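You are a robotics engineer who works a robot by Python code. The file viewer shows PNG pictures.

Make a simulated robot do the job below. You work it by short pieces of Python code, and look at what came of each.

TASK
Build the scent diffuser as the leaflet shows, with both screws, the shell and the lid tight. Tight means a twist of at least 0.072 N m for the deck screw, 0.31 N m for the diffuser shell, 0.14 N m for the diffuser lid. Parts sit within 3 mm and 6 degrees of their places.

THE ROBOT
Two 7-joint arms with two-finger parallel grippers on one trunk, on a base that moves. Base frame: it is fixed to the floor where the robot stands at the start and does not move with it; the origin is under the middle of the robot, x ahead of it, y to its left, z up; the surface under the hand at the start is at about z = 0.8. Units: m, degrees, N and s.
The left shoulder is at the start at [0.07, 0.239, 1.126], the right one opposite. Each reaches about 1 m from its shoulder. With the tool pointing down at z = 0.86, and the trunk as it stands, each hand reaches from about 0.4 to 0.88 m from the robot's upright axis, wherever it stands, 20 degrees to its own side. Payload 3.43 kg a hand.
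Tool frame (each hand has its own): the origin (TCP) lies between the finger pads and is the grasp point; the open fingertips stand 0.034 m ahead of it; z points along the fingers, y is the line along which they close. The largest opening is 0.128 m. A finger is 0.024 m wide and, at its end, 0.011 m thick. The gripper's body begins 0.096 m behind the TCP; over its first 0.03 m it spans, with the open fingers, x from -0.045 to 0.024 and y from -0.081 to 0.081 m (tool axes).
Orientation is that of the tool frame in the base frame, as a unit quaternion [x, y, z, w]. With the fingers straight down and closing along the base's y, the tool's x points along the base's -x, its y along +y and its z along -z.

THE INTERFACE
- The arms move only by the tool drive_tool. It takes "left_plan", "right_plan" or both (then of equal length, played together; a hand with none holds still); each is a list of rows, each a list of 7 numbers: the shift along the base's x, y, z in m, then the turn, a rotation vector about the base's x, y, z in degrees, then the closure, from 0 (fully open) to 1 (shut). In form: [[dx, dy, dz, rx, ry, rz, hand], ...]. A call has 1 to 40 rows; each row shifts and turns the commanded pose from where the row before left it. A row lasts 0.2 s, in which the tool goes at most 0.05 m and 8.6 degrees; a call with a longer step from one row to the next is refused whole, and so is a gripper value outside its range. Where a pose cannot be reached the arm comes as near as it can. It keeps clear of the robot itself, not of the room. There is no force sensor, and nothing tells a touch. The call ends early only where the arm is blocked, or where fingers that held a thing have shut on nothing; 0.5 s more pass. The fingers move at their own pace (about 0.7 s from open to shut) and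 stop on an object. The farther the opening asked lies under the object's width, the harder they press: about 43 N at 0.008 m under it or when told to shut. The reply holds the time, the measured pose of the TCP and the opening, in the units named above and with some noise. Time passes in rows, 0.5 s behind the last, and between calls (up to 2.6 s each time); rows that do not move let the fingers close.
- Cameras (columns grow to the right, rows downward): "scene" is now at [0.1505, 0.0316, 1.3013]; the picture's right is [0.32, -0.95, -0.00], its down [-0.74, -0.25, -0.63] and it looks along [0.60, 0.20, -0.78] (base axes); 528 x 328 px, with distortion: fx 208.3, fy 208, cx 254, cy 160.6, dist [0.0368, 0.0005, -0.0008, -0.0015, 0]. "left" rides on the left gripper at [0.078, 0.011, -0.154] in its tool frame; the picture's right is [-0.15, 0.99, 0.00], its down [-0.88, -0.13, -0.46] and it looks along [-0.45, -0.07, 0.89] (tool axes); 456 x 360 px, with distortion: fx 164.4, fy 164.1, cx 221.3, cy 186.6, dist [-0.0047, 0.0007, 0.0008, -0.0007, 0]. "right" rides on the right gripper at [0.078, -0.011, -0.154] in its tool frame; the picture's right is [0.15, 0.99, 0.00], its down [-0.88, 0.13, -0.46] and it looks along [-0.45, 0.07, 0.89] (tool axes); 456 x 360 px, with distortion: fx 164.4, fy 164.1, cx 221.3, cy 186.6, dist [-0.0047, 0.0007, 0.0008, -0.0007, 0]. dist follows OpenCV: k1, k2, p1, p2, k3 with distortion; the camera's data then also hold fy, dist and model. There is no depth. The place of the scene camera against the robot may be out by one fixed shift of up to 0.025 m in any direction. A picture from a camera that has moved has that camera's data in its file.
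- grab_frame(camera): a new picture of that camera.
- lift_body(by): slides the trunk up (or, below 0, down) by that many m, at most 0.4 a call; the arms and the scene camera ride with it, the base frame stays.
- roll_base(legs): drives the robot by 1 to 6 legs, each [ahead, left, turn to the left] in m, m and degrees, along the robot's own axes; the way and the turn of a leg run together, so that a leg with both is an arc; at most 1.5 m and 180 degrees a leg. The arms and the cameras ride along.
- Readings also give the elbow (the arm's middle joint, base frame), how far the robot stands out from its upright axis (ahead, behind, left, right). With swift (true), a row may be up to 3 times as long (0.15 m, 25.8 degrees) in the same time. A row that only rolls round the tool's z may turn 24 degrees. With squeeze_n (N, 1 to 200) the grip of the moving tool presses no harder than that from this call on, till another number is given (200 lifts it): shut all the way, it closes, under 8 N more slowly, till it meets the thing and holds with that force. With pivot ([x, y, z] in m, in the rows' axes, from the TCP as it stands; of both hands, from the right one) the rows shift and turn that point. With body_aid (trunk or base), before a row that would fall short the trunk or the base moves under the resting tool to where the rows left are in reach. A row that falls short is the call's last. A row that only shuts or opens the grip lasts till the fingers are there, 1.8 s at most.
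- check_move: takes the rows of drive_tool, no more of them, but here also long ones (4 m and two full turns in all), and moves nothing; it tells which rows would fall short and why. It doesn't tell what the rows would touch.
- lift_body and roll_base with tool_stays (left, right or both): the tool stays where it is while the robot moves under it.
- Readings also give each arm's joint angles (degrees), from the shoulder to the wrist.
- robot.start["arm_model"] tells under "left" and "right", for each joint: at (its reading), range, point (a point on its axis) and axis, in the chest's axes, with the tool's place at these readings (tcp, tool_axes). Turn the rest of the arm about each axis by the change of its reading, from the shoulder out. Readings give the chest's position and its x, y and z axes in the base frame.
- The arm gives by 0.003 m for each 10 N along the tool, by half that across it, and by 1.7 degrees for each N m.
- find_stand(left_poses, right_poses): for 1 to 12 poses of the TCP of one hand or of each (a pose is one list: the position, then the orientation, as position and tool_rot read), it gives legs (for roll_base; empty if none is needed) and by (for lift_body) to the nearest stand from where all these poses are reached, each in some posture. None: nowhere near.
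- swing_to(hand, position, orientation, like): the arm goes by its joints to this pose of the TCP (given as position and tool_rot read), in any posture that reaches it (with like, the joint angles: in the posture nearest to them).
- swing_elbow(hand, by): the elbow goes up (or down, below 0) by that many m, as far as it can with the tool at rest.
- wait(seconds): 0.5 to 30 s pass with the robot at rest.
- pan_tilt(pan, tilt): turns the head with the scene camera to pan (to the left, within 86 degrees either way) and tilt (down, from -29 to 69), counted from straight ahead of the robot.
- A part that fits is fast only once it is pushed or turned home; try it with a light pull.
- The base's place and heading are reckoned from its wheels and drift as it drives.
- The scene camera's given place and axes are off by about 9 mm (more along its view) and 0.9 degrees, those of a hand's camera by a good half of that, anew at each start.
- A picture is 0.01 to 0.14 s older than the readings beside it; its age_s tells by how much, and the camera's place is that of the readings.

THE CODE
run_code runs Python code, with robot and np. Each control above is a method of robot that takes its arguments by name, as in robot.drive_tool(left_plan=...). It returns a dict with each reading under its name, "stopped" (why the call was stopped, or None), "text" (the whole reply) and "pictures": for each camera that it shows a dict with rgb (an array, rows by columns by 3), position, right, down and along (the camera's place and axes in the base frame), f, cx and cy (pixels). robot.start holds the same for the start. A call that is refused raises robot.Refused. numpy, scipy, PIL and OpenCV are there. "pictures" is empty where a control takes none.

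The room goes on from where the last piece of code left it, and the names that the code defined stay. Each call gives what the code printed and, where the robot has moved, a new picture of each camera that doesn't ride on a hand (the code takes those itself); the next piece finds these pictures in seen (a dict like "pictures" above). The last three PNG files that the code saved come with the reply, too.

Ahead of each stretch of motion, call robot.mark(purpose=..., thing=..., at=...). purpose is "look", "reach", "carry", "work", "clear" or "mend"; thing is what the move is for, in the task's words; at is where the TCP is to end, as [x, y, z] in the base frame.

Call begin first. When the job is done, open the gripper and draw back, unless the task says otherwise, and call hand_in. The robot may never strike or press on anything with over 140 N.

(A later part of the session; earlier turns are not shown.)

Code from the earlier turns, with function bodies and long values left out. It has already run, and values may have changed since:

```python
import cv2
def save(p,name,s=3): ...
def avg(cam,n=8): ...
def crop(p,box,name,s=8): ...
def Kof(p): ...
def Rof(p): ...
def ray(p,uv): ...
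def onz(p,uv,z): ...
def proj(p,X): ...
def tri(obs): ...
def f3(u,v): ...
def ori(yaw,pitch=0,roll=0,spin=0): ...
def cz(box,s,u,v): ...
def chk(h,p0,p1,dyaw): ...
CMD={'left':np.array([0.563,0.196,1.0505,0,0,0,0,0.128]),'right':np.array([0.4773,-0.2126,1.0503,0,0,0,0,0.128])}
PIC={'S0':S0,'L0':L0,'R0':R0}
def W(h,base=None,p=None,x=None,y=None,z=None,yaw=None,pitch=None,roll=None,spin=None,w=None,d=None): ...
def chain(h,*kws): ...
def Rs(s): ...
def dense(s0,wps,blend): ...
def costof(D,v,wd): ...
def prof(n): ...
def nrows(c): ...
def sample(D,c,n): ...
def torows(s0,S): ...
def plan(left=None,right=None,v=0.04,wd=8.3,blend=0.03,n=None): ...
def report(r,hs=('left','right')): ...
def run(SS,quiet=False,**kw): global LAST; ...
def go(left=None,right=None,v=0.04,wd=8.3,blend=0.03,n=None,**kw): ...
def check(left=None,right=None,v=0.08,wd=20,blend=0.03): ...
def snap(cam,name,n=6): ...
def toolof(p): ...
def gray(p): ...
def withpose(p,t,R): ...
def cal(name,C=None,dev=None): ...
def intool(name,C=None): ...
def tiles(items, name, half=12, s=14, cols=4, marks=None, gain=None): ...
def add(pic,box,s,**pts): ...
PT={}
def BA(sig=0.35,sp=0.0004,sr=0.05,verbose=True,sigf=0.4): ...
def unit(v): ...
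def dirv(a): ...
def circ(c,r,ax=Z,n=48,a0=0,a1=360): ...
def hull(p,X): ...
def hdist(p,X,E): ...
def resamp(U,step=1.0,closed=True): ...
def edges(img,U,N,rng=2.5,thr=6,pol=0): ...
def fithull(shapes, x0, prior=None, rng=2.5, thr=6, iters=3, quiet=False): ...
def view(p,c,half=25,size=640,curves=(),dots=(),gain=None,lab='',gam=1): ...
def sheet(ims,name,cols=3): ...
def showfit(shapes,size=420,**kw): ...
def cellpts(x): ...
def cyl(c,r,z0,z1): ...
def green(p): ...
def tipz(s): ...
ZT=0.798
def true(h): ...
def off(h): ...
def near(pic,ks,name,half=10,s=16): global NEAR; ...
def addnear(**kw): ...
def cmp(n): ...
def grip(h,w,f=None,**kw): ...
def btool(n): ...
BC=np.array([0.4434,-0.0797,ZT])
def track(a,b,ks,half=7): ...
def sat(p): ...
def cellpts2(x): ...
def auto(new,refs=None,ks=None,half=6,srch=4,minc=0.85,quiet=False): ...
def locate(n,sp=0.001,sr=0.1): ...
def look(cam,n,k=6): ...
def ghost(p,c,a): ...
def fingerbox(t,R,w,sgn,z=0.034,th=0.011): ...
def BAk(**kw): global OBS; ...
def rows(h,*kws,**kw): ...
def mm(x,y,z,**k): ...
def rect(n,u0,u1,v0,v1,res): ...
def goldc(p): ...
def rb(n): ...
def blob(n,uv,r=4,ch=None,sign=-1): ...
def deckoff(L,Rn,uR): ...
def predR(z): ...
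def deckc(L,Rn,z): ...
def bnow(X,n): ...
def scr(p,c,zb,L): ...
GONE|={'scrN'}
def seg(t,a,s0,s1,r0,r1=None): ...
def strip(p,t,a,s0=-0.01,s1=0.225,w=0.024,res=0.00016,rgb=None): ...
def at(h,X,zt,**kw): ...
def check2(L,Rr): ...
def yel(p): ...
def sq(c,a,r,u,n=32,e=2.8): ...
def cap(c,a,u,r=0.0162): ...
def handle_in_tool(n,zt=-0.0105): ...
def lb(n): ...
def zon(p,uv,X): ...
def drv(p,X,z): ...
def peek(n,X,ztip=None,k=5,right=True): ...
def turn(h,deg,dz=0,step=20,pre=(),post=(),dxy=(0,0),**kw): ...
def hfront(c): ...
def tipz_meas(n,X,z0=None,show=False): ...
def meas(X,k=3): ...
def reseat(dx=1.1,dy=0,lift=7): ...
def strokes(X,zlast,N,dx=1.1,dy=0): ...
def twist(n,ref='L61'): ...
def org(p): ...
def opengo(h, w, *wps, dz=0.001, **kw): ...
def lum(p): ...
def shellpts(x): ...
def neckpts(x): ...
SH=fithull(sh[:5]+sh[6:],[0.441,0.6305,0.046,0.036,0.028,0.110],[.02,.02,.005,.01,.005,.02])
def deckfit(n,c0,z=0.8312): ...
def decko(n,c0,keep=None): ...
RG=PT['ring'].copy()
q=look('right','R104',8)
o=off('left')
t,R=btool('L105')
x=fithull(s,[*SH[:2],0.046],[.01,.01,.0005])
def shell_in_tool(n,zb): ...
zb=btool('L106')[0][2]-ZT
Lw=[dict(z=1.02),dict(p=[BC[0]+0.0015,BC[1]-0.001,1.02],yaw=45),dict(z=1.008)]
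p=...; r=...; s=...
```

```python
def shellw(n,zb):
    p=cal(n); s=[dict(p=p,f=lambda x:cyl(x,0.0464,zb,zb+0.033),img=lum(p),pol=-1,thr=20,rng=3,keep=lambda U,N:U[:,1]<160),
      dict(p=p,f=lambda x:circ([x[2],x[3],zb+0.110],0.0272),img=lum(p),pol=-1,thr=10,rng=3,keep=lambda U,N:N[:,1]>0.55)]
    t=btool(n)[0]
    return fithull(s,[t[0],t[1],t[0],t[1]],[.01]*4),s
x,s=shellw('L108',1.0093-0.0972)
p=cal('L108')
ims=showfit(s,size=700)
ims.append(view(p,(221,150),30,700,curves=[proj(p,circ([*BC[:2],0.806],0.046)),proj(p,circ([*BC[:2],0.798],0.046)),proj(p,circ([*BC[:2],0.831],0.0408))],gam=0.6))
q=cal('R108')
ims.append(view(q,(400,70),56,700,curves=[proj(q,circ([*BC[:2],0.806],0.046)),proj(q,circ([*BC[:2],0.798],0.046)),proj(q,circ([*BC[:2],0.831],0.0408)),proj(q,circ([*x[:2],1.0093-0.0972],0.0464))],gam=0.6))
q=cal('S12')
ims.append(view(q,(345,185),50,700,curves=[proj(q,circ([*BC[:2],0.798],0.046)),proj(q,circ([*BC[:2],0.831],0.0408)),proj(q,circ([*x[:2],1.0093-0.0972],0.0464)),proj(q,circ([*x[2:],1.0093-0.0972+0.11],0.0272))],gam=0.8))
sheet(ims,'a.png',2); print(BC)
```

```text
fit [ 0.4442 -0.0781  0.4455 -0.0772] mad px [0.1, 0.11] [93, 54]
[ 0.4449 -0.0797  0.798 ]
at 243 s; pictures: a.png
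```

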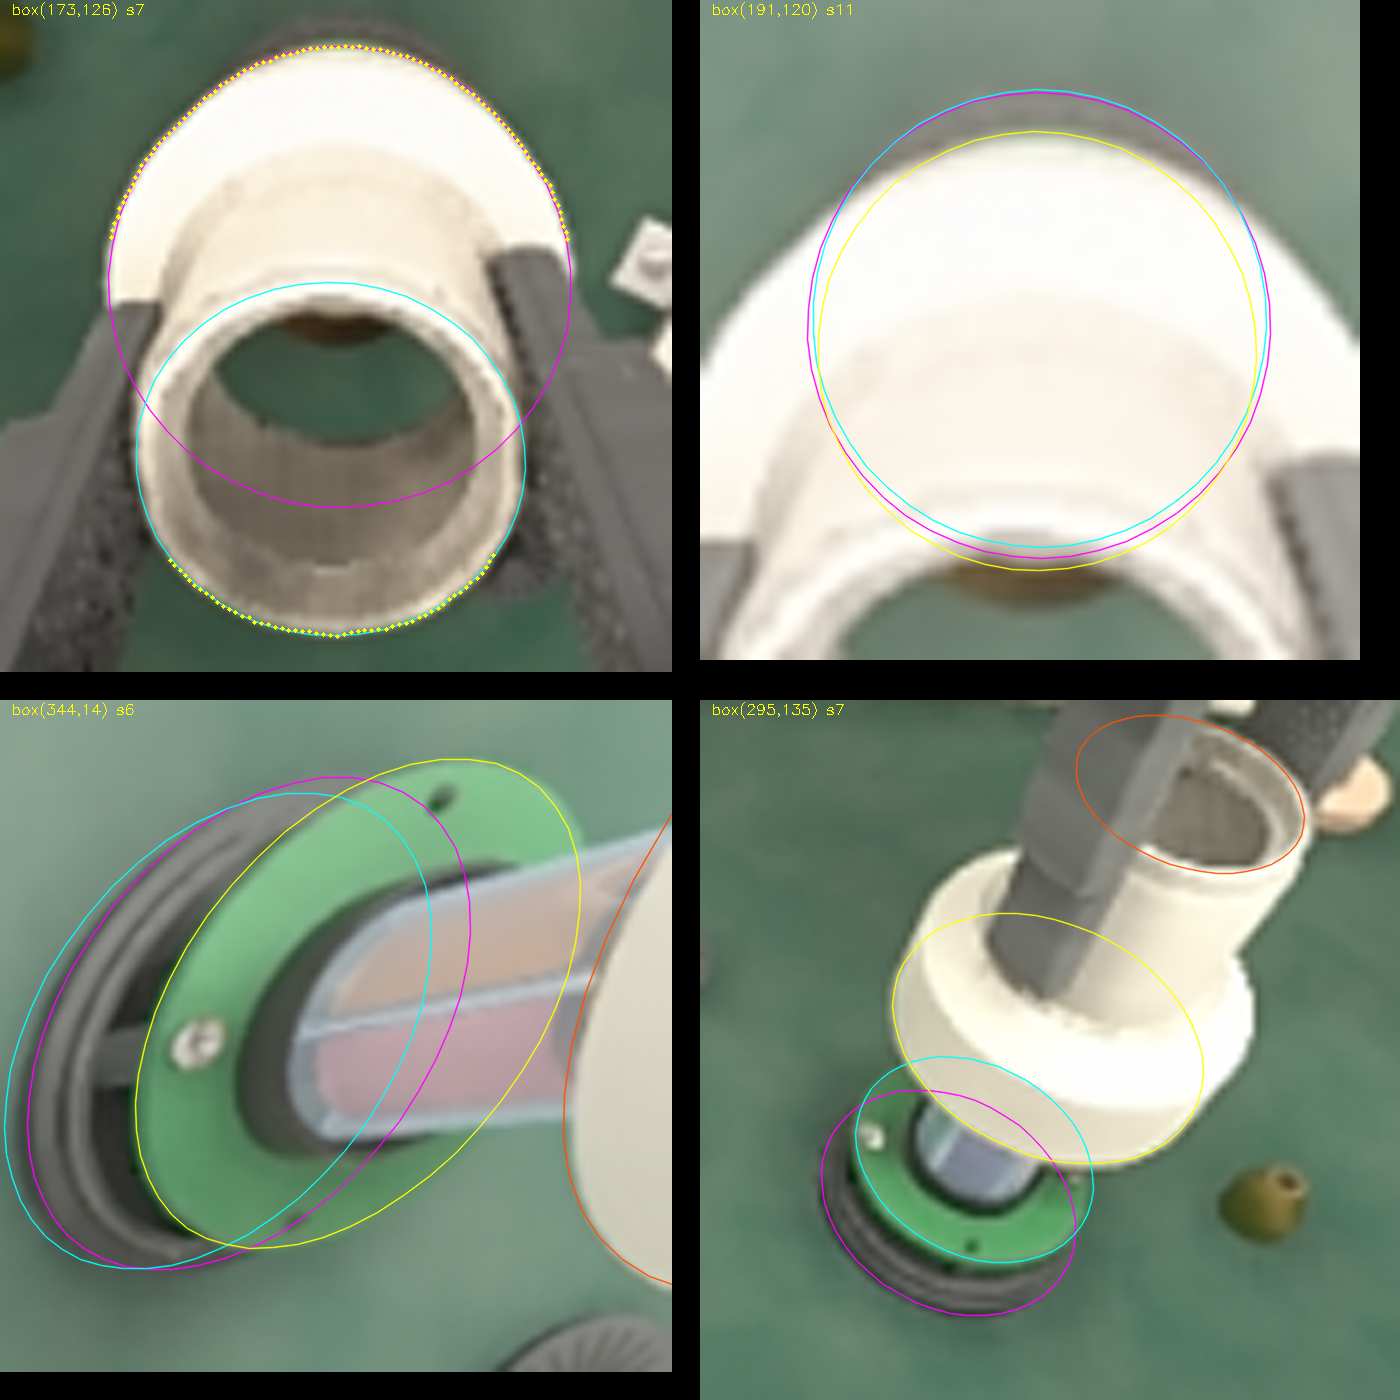

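```python
robot.mark(purpose='carry',thing='diffuser shell',at=[0.4449,-0.0797,0.906])
go(left=[mm(0.6,-1.2,-30),mm(0,0,-61)],v=0.02)
pl=look('left','L109'); pr=look('right','R109'); ps=snap('scene','S13')
def shellview(L,R_,S,zb=None,c=None):
    t=btool(L)[0]; zb=zb or t[2]-0.0972
    x,s=shellw(L,zb); c=BC if c is None else c
    ims=[]
    for n,half in ((L,42),(R_,56),(S,42)):
        q=cal(n); cv=[proj(q,circ([*c[:2],0.798],0.046)),proj(q,circ([*c[:2],0.806],0.046)),proj(q,circ([*x[:2],zb],0.0464))]
        cen=proj(q,np.array([[*c[:2],0.82]]))[0]
        ims+= [view(q,cen,half,560,gam=0.7,lab=n),view(q,cen,half,560,curves=cv,gam=0.7)]
    sheet(ims[0::2]+ims[1::2],'a.png',3); return x
x=shellview('L109','R109','S13')
```

```text
left t 245.4 pos [0.4459, -0.0795, 0.9152] err mm [-1.1  2.4 -1.8] deg [ 0.11 -0.16 -0.03] w 0.0573 j [118.2, 2.8, -115.9, 111.4, 113.8, -56.1, 139.6]
L109 tool [ 0.4454 -0.0784  0.9179] vs cmd mm [-1.6  3.5  0.9] [ 0.1  -0.01 -0.09]
L109 n 8 med err 0.21 [('ring', np.float64(4.1))]
L109 BA-cmd [-1.4  2.3  0.9] cam-cmd [-1.6  3.5  0.9] read-cmd [-1.1  2.4 -1.8]
   tcp [ 0.4456 -0.0796  0.9179] rot err [ 0.07 -0.05 -0.06]
R109 tool [ 0.5729 -0.2968  0.921 ] vs cmd mm [-0.8 -0.2  1. ] [ 0.28  0.02 -0.02]
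R109 n 2 med err 1.24 [('ring', np.float64(2.4))]
R109 BA-cmd [-2.7  0.8  0.6] cam-cmd [-0.8 -0.2  1. ] read-cmd [-2.   0.   0.9]
   tcp [ 0.571  -0.2958  0.9206] rot err [ 0.31  0.08 -0.02]
fit [ 0.4455 -0.0796  0.4469 -0.0787] mad px [0.1, 0.1] [93, 54]
at 245 s; pictures: scene, a.png
```

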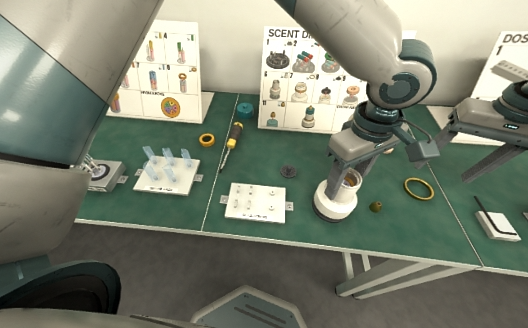

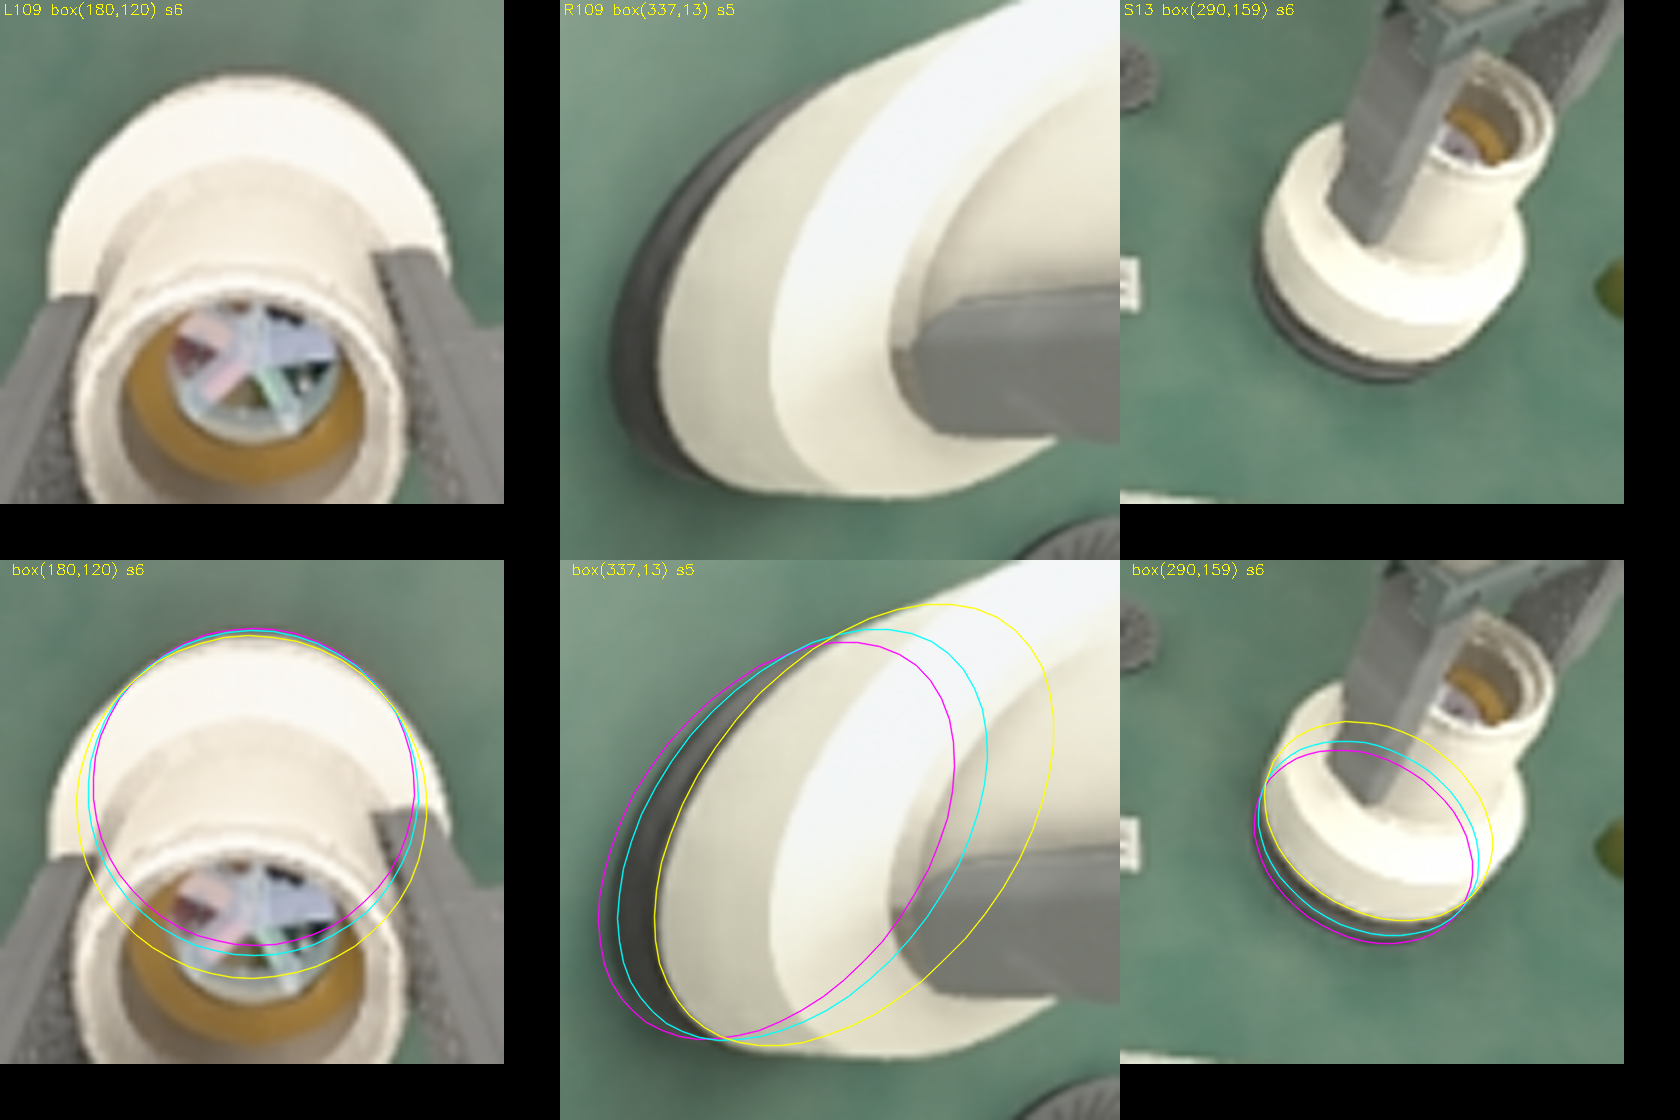

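```python
go(left=[mm(-0.6,0,-4),mm(0,0,-11)],v=0.005,blend=0.002)
pl=look('left','L110'); pr=look('right','R110'); ps=snap('scene','S14')
x=shellview('L110','R110','S14')
```

```text
left t 246.5 pos [0.4453, -0.0802, 0.9044] err mm [-1.1  1.7  2.4] deg [-0.19 -0.04 -0.03] w 0.0573 j [117.2, 2.5, -116.7, 111.6, 112.3, -54.8, 140.4]
L110 tool [ 0.4452 -0.0794  0.9064] vs cmd mm [-1.2  2.5  4.4] [-0.2  -0.08  0.02]
L110 n 8 med err 0.27 [('ring', np.float64(1.4))]
L110 BA-cmd [-1.3  1.2  4.4] cam-cmd [-1.2  2.5  4.4] read-cmd [-1.1  1.7  2.4]
   tcp [ 0.4451 -0.0807  0.9064] rot err [-0.29 -0.06 -0.01]
R110 tool [ 0.5728 -0.2965  0.9214] vs cmd mm [-0.9  0.2  1.4] [ 0.26 -0.01 -0.01]
R110 n 2 med err 1.45 [('ring', np.float64(2.8))]
R110 BA-cmd [-2.6  1.1  1. ] cam-cmd [-0.9  0.2  1.4] read-cmd [-2.1  0.3  1.3]
   tcp [ 0.571  -0.2955  0.921 ] rot err [ 0.29  0.05 -0.01]
fit [ 0.4451 -0.0809  0.4464 -0.0798] mad px [0.1, 0.1] [92, 54]
at 247 s; pictures: scene, a.png
```

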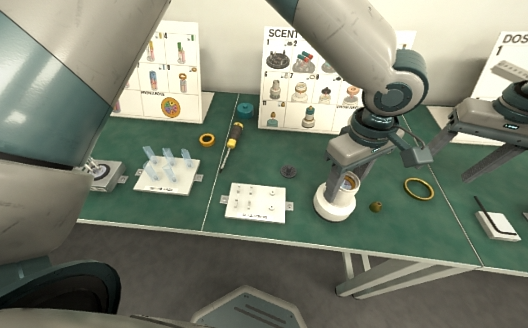

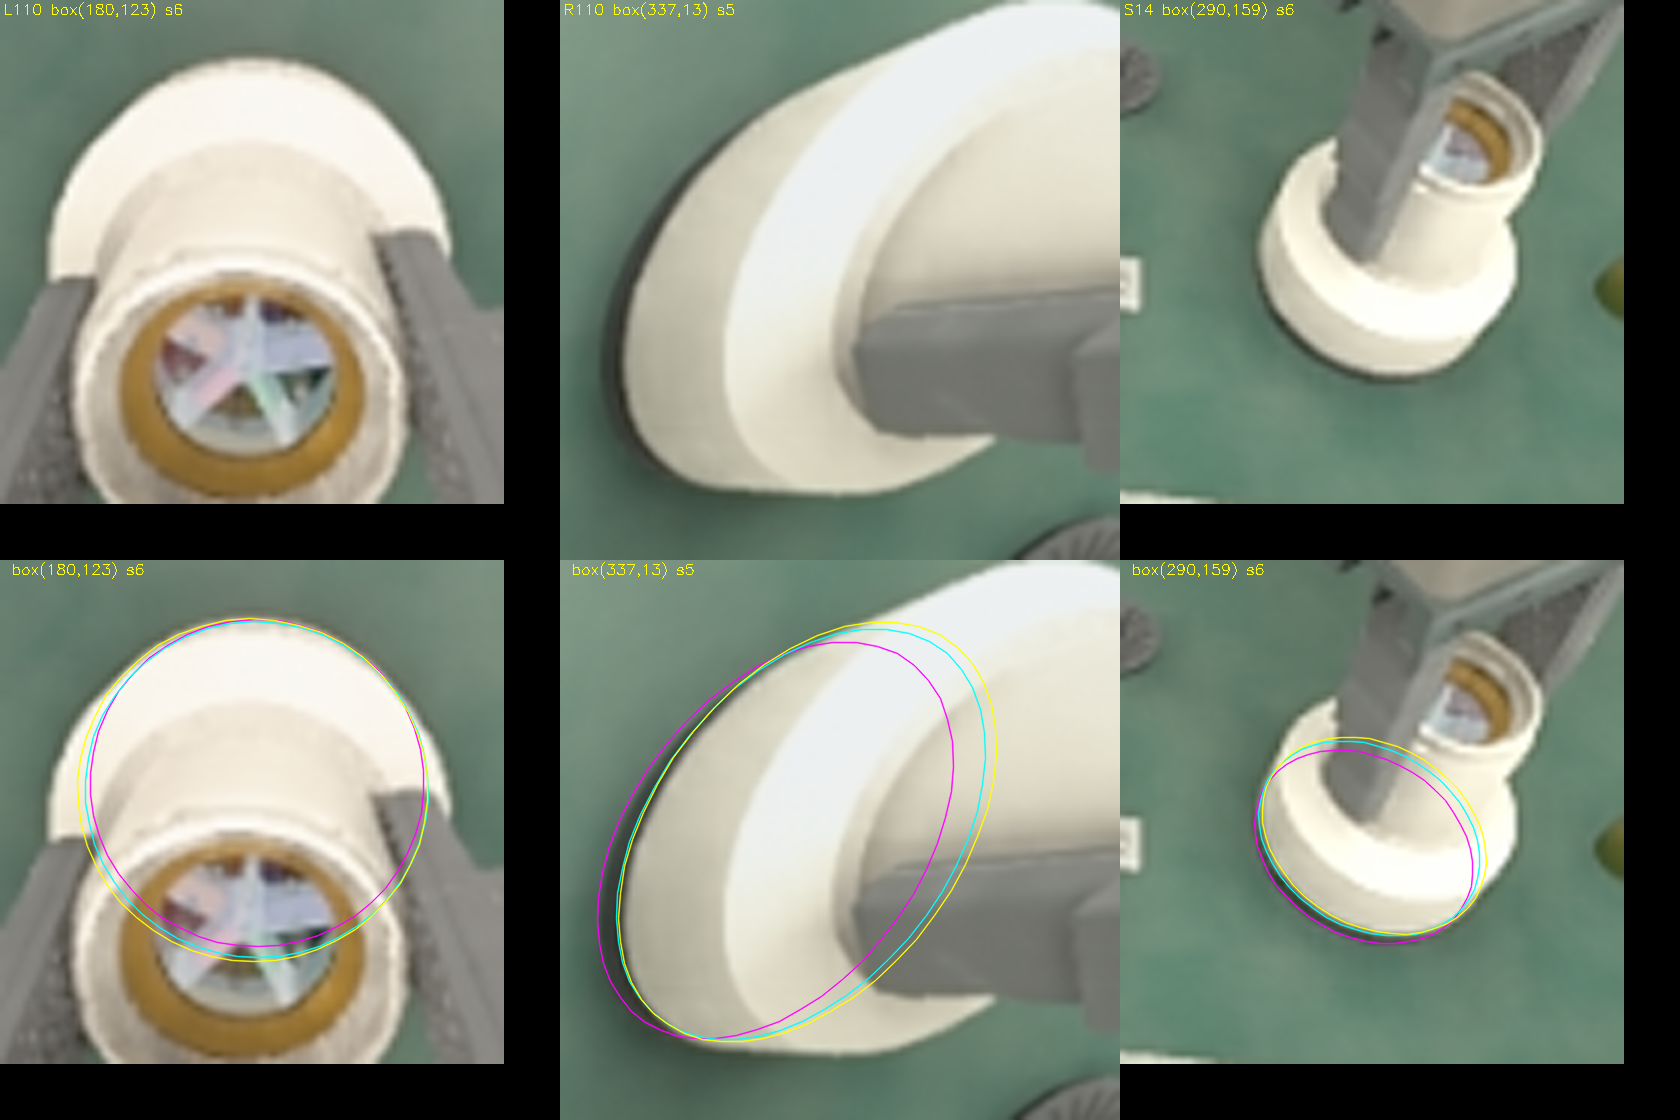

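```python
robot.mark(purpose='work',thing='diffuser shell',at=[0.4449,-0.0797,0.903])
def neckview(n,world=True,size=300,zt=0.903):
    p=cal(n); t,R=btool(n)
    g=(np.arange(size)-size/2+.5)/size*0.07
    X,Y=np.meshgrid(g,g)   # picture right = -y, down = -x
    P=np.stack([t[0]-Y,t[1]-X,np.full_like(X,zt)],-1).reshape(-1,3)
    U=proj(p,P).reshape(size,size,2).astype(np.float32)
    im=cv2.remap(p['rgb'].astype(np.float32),U[...,0],U[...,1],cv2.INTER_CUBIC); im=np.clip(im,0,255).astype(np.uint8)
    cv2.putText(im,f"{n} yaw {PIC[n]['cmd'][PIC[n]['cam']][3]:.0f}",(3,14),0,0.5,(255,0,0),1); return im
turn('left',-102,dz=-1.0,step=8.5,dxy=(0,0.6))
pl=look('left','L111'); pr=look('right','R111'); ps=snap('scene','S15')
x=shellview('L111','R111','S15'); sheet([neckview(n) for n in ('L110','L111')],'b.png',4)
```

```text
left t 249.5 pos [0.446, -0.0804, 0.9049] err mm [-0.4  0.9  3.9] deg [0.07 0.09 0.38] w 0.0573 j [107.8, 2.3, -106.3, 108.1, 106.1, -73.3, 43.4]
L111 tool [ 0.4451 -0.0816  0.9045] vs cmd mm [-1.3 -0.3  3.5] [0.04 0.2  0.52]
L111 n 6 med err 0.14 []
L111 BA-cmd [-1.1  0.7  3.3] cam-cmd [-1.3 -0.3  3.5] read-cmd [-0.4  0.9  3.9]
   tcp [ 0.4453 -0.0806  0.9043] rot err [0.05 0.18 0.55]
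R111 tool [ 0.5728 -0.2967  0.9212] vs cmd mm [-0.9 -0.1  1.2] [ 0.27 -0.   -0.02]
R111 n 2 med err 1.40 [('ring', np.float64(2.7))]
R111 BA-cmd [-2.9  0.9  0.8] cam-cmd [-0.9 -0.1  1.2] read-cmd [-2.2  0.   1.1]
   tcp [ 0.5708 -0.2957  0.9208] rot err [ 0.31  0.05 -0.02]
fit [ 0.4453 -0.0806  0.4459 -0.0822] mad px [0.11, 0.09] [93, 57]
at 249 s; pictures: scene, a.png, b.png
```

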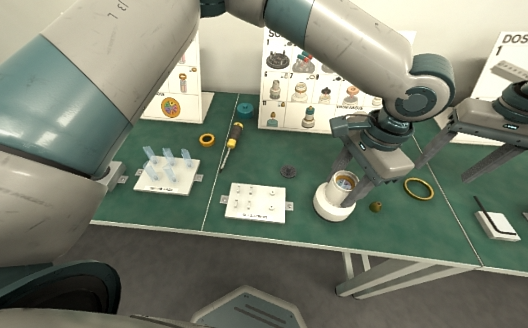

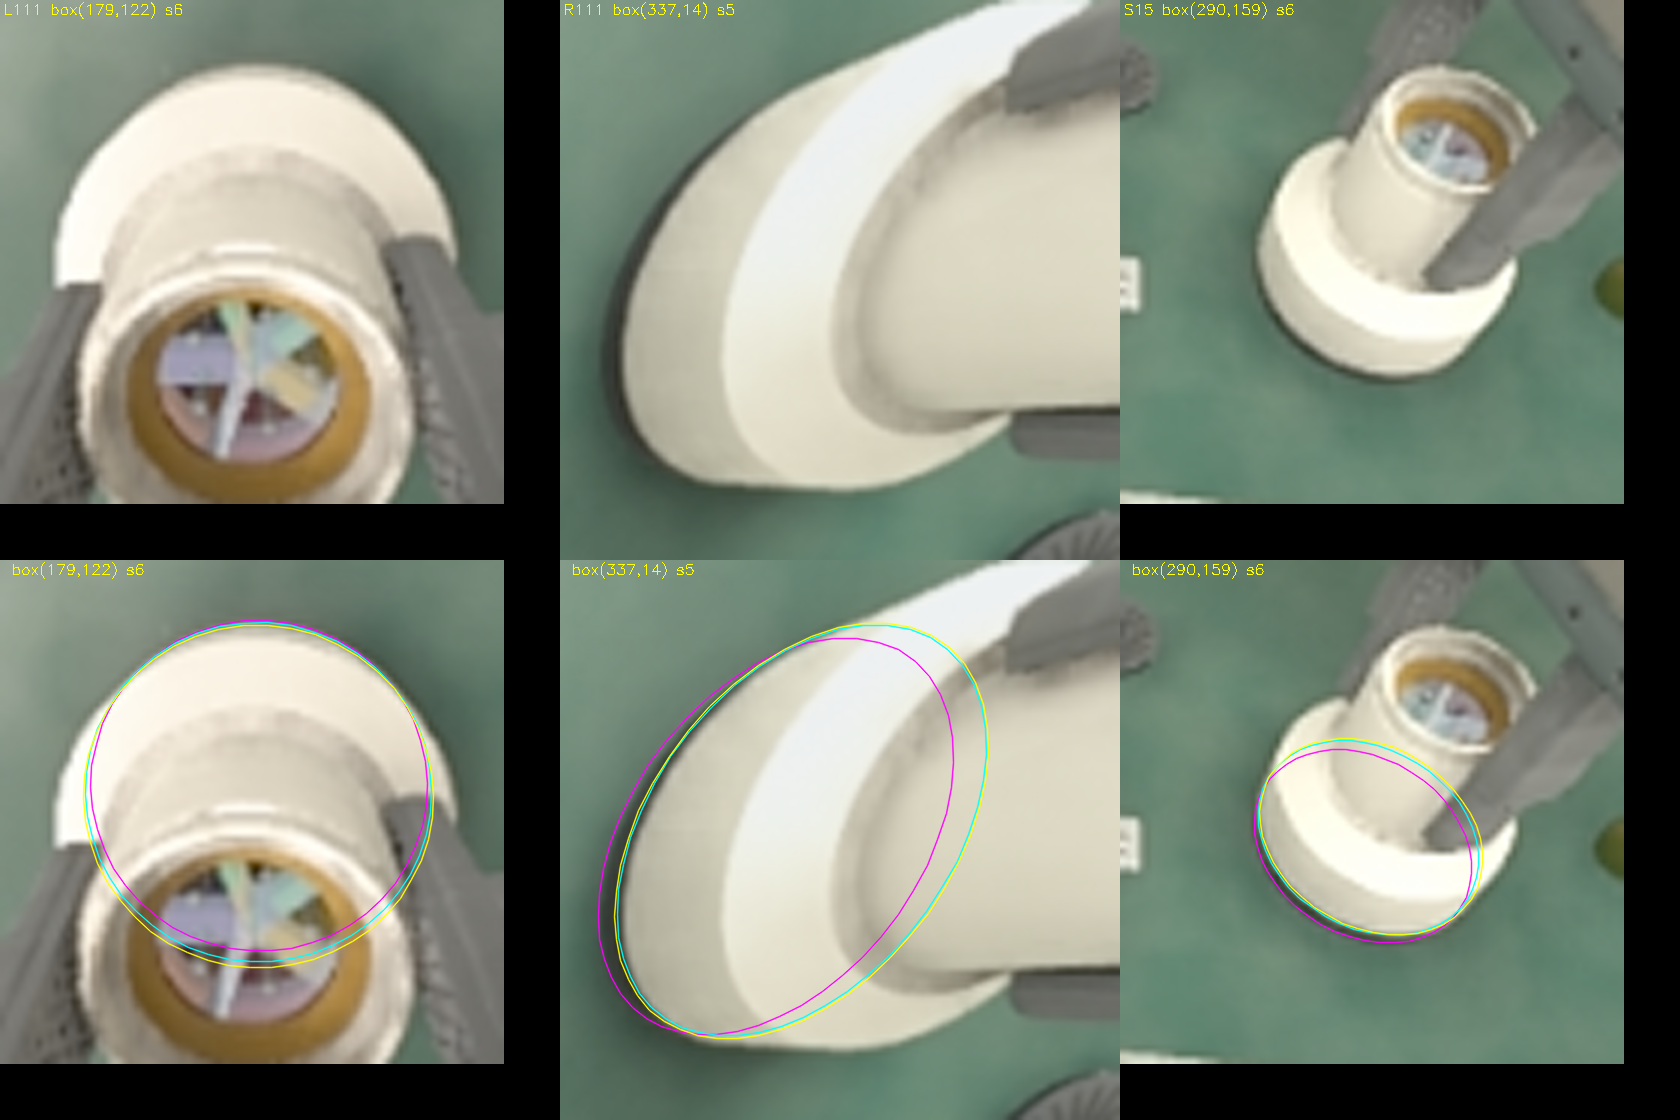

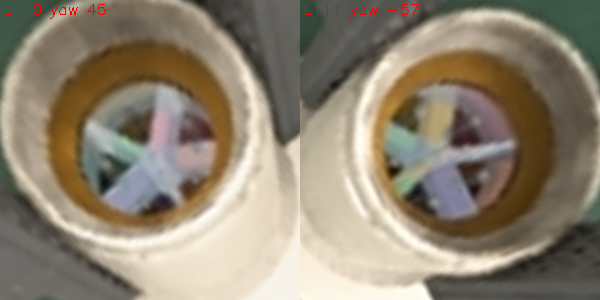

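```python
turn('left',-119,dz=-3.0,step=8.5)
pl=look('left','L112'); pr=look('right','R112'); ps=snap('scene','S16')
x=shellview('L112','R112','S16'); sheet([neckview(n) for n in ('L110','L111','L112')]+[view(PIC[n],(343,182),15,300) for n in ('S14','S15','S16')],'b.png',3)
```

```text
left t 252.8 pos [0.4452, -0.08, 0.9032] err mm [-1.2  1.3  5.2] deg [ 0.19 -0.16  0.36] w 0.0573 j [103.5, 4.4, -101.2, 114.1, 94.0, -77.3, -67.3]
L112 tool [ 0.4435 -0.0811  0.9039] vs cmd mm [-2.9  0.2  5.9] [ 0.19 -0.22  0.36]
L112 n 9 med err 0.15 []
L112 BA-cmd [-1.5  0.2  6.7] cam-cmd [-2.9  0.2  5.9] read-cmd [-1.2  1.3  5.2]
   tcp [ 0.4449 -0.0811  0.9047] rot err [ 0.25 -0.25  0.34]
R112 tool [ 0.5726 -0.2966  0.9214] vs cmd mm [-1.1 -0.   1.4] [ 0.27 -0.01 -0.02]
R112 n 2 med err 1.37 [('ring', np.float64(2.7))]
R112 BA-cmd [-3.1  1.   1. ] cam-cmd [-1.1 -0.   1.4] read-cmd [-2.4  0.1  1.3]
   tcp [ 0.5706 -0.2956  0.921 ] rot err [ 0.31  0.04 -0.02]
fit [ 0.4453 -0.081   0.4431 -0.081 ] mad px [0.1, 0.1] [92, 57]
at 253 s; pictures: scene, a.png, b.png
```

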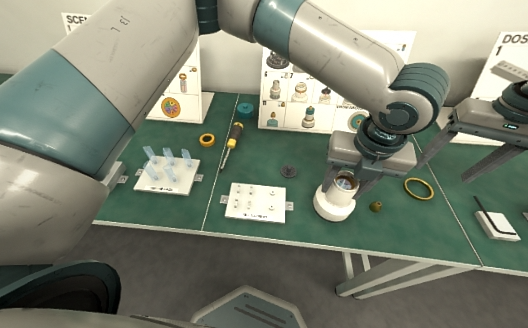

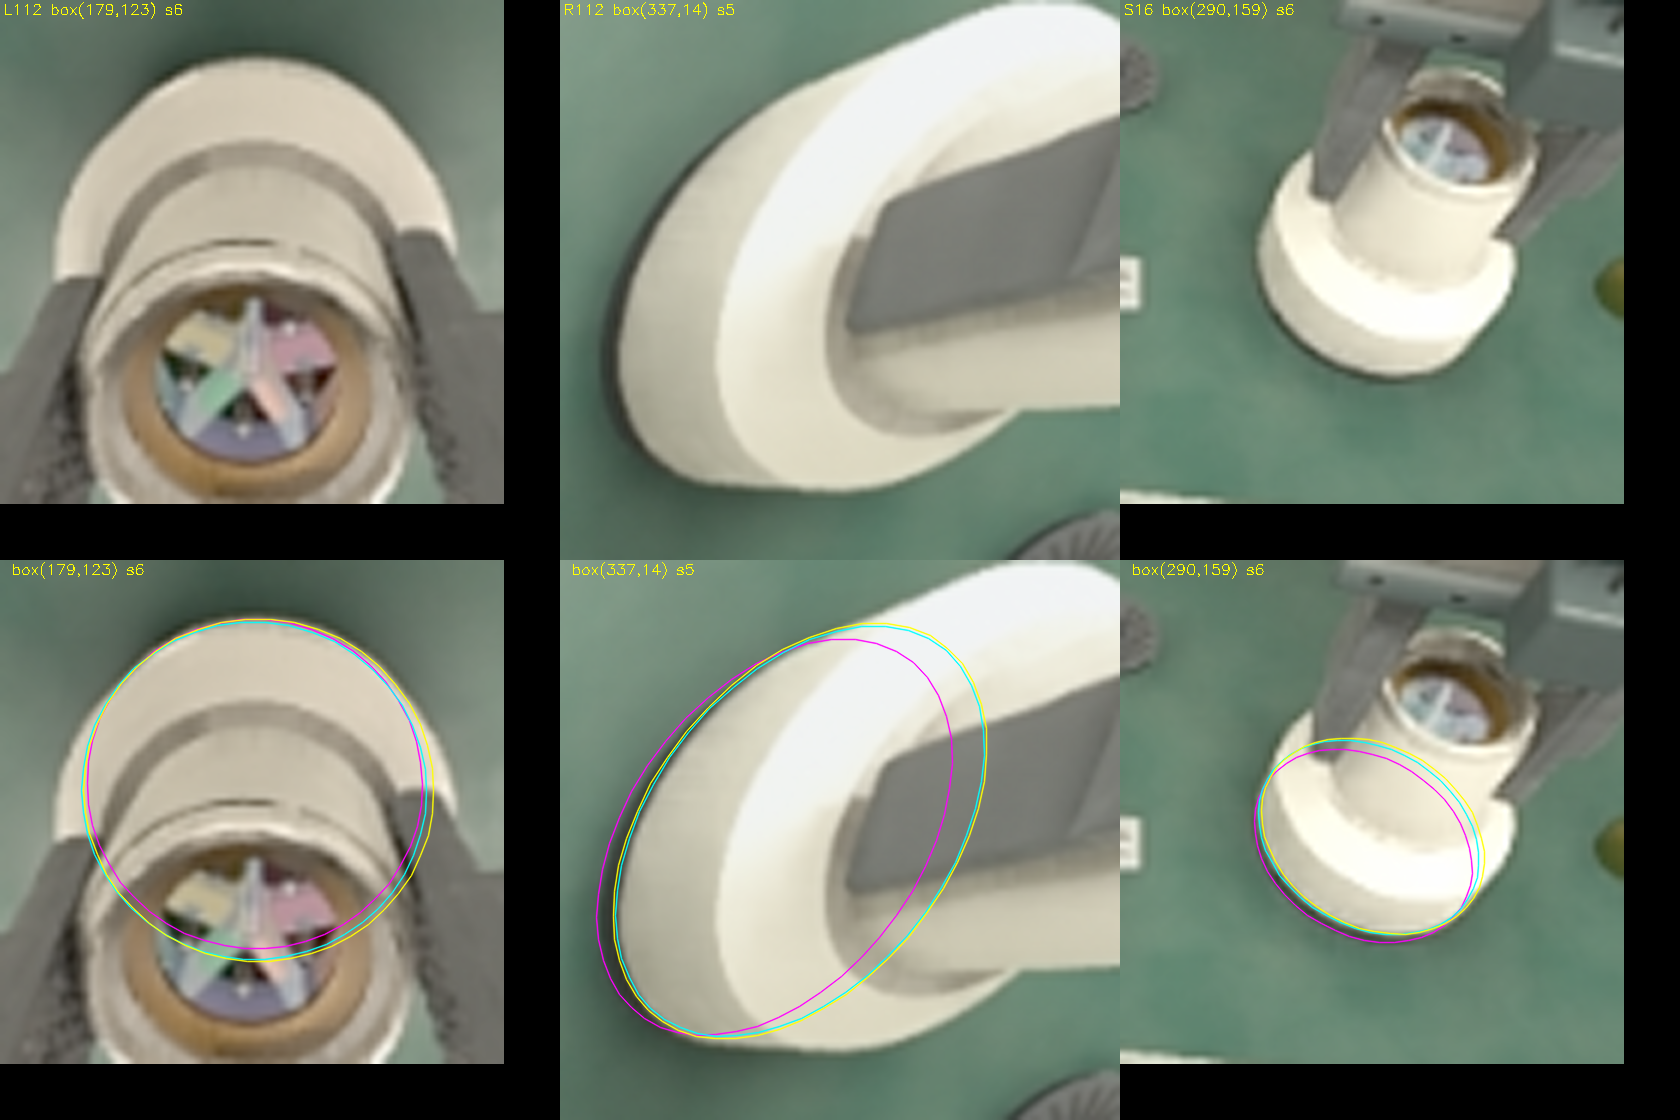

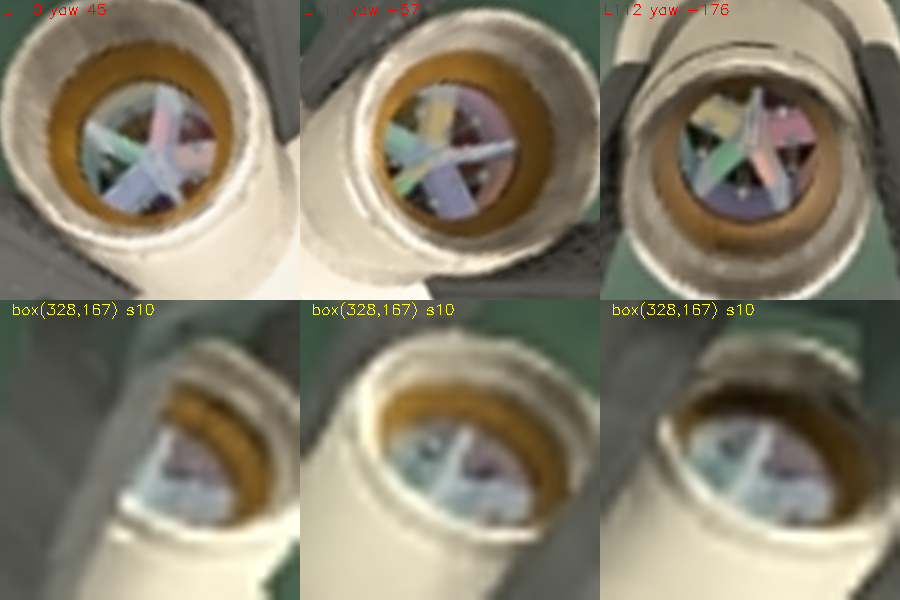

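```python
print(LAST["left joints allow a turn about the tool's z of"])
turn('left',-85,dz=-2.0,step=8.5)
pl=look('left','L113'); pr=look('right','R113'); ps=snap('scene','S17')
x=shellview('L113','R113','S17'); sheet([neckview(n) for n in ('L111','L112','L113')]+[view(PIC[n],(343,182),15,300) for n in ('S15','S16','S17')],'b.png',3)
print(LAST["left joints allow a turn about the tool's z of"])
```

```text
[100.0, -240.0]
left t 255.8 pos [0.4456, -0.0806, 0.9014] err mm [-0.8  0.7  5.4] deg [-0.23 -0.33  0.11] w 0.0573 j [100.2, 8.1, -98.5, 114.4, 94.1, -75.4, -155.5]
L113 tool [ 0.4433 -0.0798  0.9034] vs cmd mm [-3.1  1.5  7.4] [-0.12 -0.15  0.09]
L113 n 3 med err 0.19 []
L113 BA-cmd [-1.2  0.9  7. ] cam-cmd [-3.1  1.5  7.4] read-cmd [-0.8  0.7  5.4]
   tcp [ 0.4452 -0.0804  0.903 ] rot err [-0.17 -0.23  0.11]
R113 tool [ 0.5727 -0.2968  0.9211] vs cmd mm [-1.  -0.2  1.1] [ 0.18 -0.09 -0.  ]
R113 n 2 med err 1.41 [('ring', np.float64(2.7))]
R113 BA-cmd [-3.2  1.   0.7] cam-cmd [-1.  -0.2  1.1] read-cmd [-3.   0.3  0.2]
   tcp [ 0.5705 -0.2956  0.9207] rot err [ 0.22 -0.03 -0.  ]
fit [ 0.4453 -0.0804  0.445  -0.0787] mad px [0.1, 0.1] [93, 54]
[10.0, -330.0]
at 256 s; pictures: scene, a.png, b.png
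```

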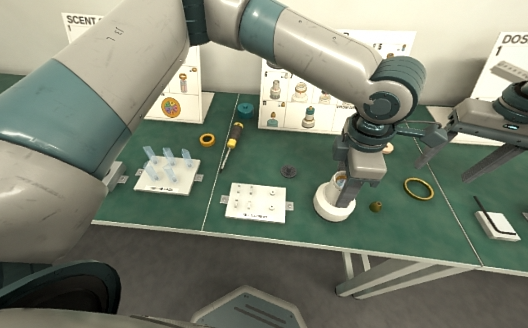

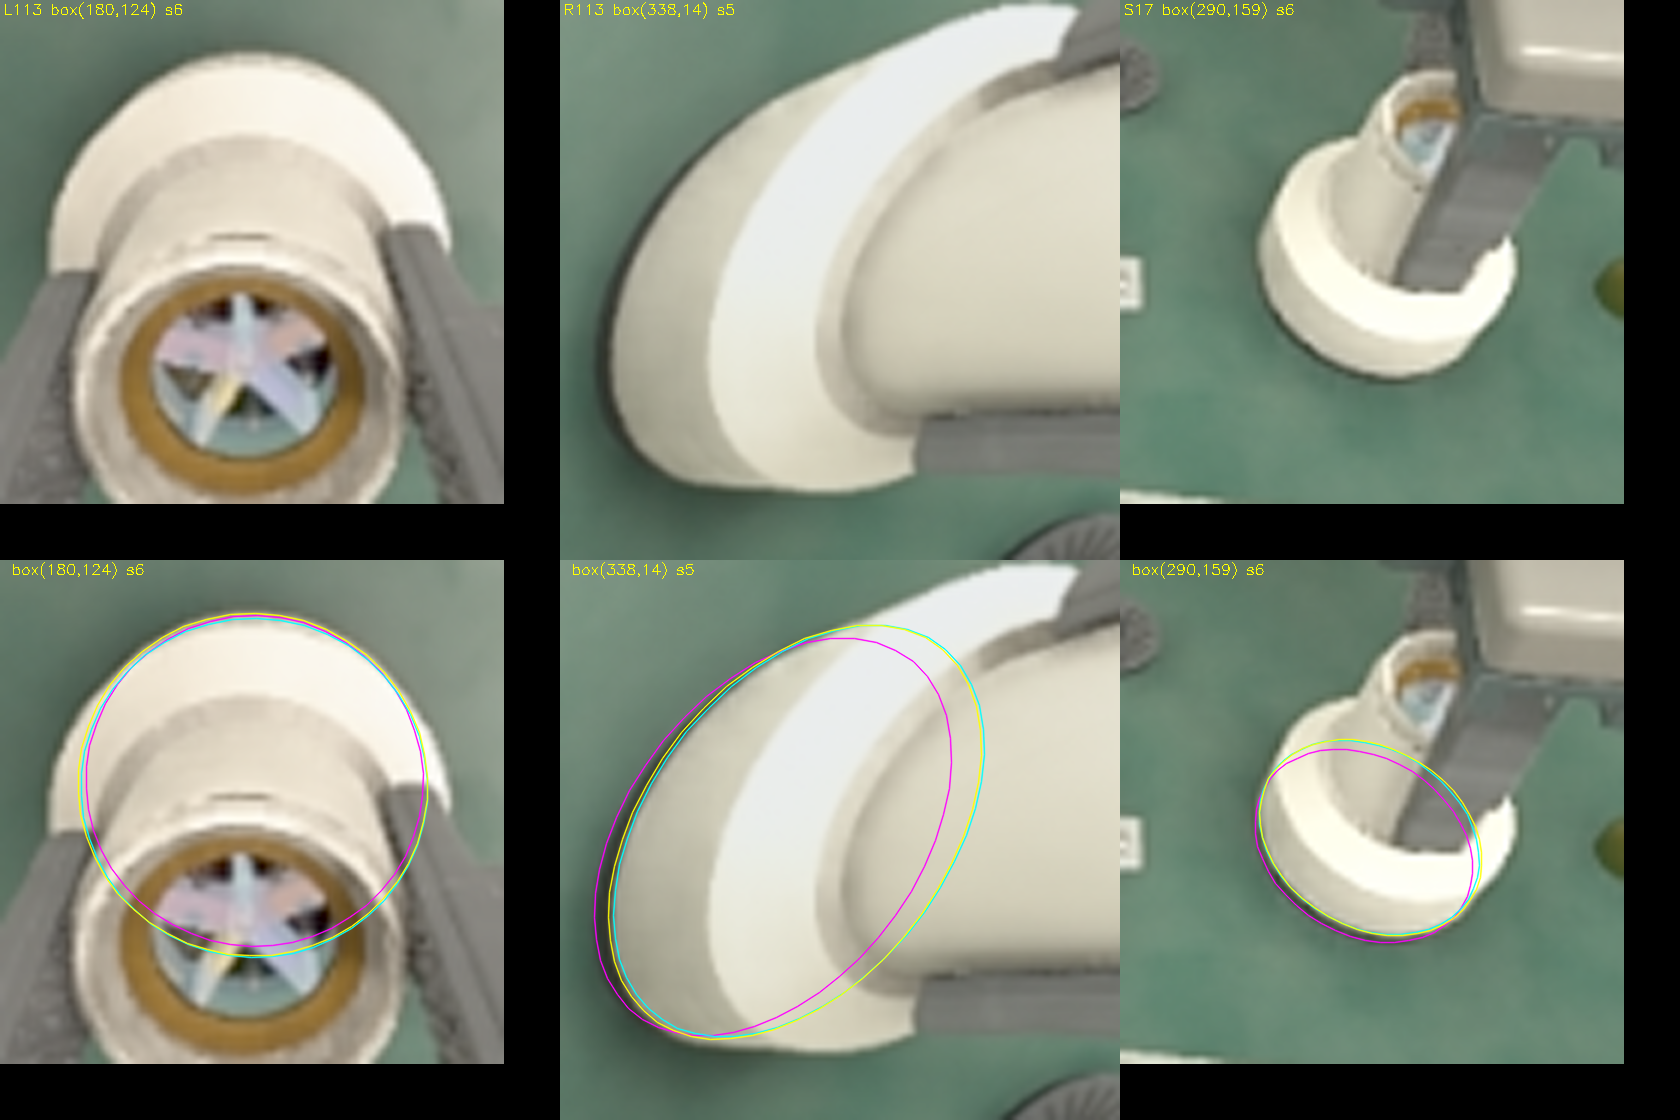

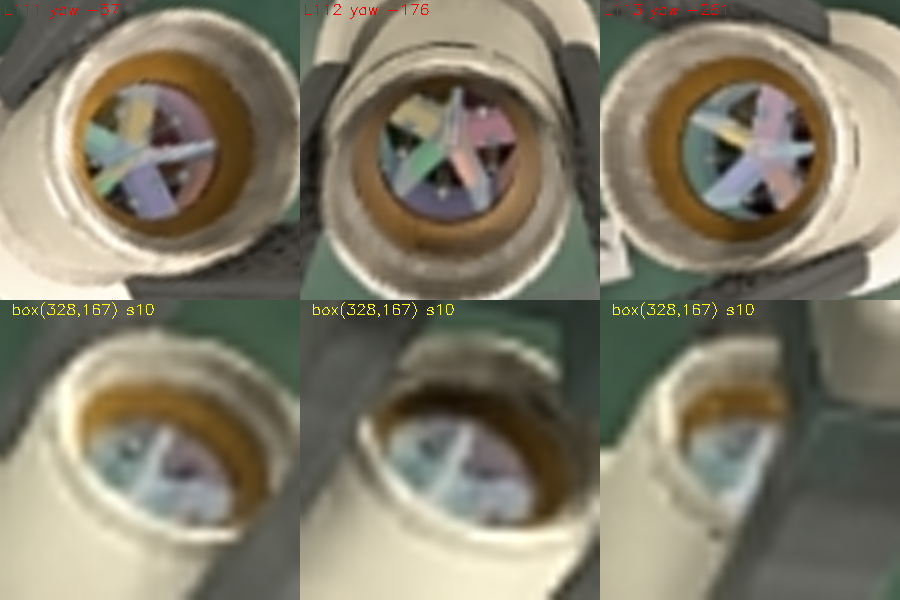

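```python
S=chain('left',mm(0,0,5),dict(w=0.08),dict(pitch=0,yaw=CMD['left'][3]+7))
b=S[-1]
for i in range(1,10): S.append(W('left',b,yaw=b[3]+23*i))
S.append(W('left',S[-1])); S.append(W('left',S[-1],w=0))
run({'left':np.array(S)},squeeze_n=200)
pl=look('left','L114'); ps=snap('scene','S18'); pr=snap('right','R114')
turn('left',-60,dz=-1.0,step=15,pre=[mm(0,0,-5)])
pl=look('left','L115'); pr=look('right','R115'); ps=snap('scene','S19')
x=shellview('L115','R115','S19'); sheet([neckview(n) for n in ('L113','L114','L115')]+[view(PIC[n],(343,182),15,300) for n in ('S17','S18','S19')],'b.png',3)
```

```text
left t 260.0 pos [0.444, -0.0803, 0.9006] err mm [-2.4  1.  -0.4] deg [ 0.15  0.06 -0.13] w 0.0574 j [112.8, 2.4, -111.5, 111.9, 105.2, -63.7, 54.5]
L114 tool [ 0.4447 -0.0798  0.9013] vs cmd mm [-1.7  1.5  0.3] [ 0.11 -0.02 -0.06]
L114 n 5 med err 0.13 []
L114 BA-cmd [-1.8  1.2 -0.3] cam-cmd [-1.7  1.5  0.3] read-cmd [-2.4  1.  -0.4]
   tcp [ 0.4446 -0.0801  0.9007] rot err [ 0.1  -0.01 -0.07]
R114 tool [ 0.5734 -0.2967  0.9211] vs cmd mm [-0.3 -0.1  1.1] [0.24 0.09 0.12]
left t 261.6 pos [0.4458, -0.081, 0.8995] err mm [-0.6  0.3  4.5] deg [ 0.07 -0.09  0.33] w 0.0574 j [108.5, 3.8, -107.3, 111.8, 101.9, -68.9, -3.8]
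L115 tool [ 0.4455 -0.0814  0.9018] vs cmd mm [-0.9 -0.1  6.8] [-0.07 -0.11  0.37]
L115 n 7 med err 0.16 []
L115 BA-cmd [-0.8  1.5  5.4] cam-cmd [-0.9 -0.1  6.8] read-cmd [-0.6  0.3  4.5]
   tcp [ 0.4456 -0.0798  0.9004] rot err [ 0.09 -0.03  0.3 ]
R115 tool [ 0.5724 -0.2968  0.9206] vs cmd mm [-1.2 -0.2  0.6] [0.18 0.01 0.04]
R115 n 2 med err 1.51 [('ring', np.float64(3.0))]
R115 BA-cmd [-2.5  0.9  0.3] cam-cmd [-1.2 -0.2  0.6] read-cmd [-2.6 -0.1  1.5]
   tcp [ 0.5711 -0.2957  0.9203] rot err [0.22 0.06 0.04]
fit [ 0.4454 -0.081   0.4437 -0.0841] mad px [0.2, 0.1] [100, 55]
at 262 s; pictures: scene, a.png, b.png
```

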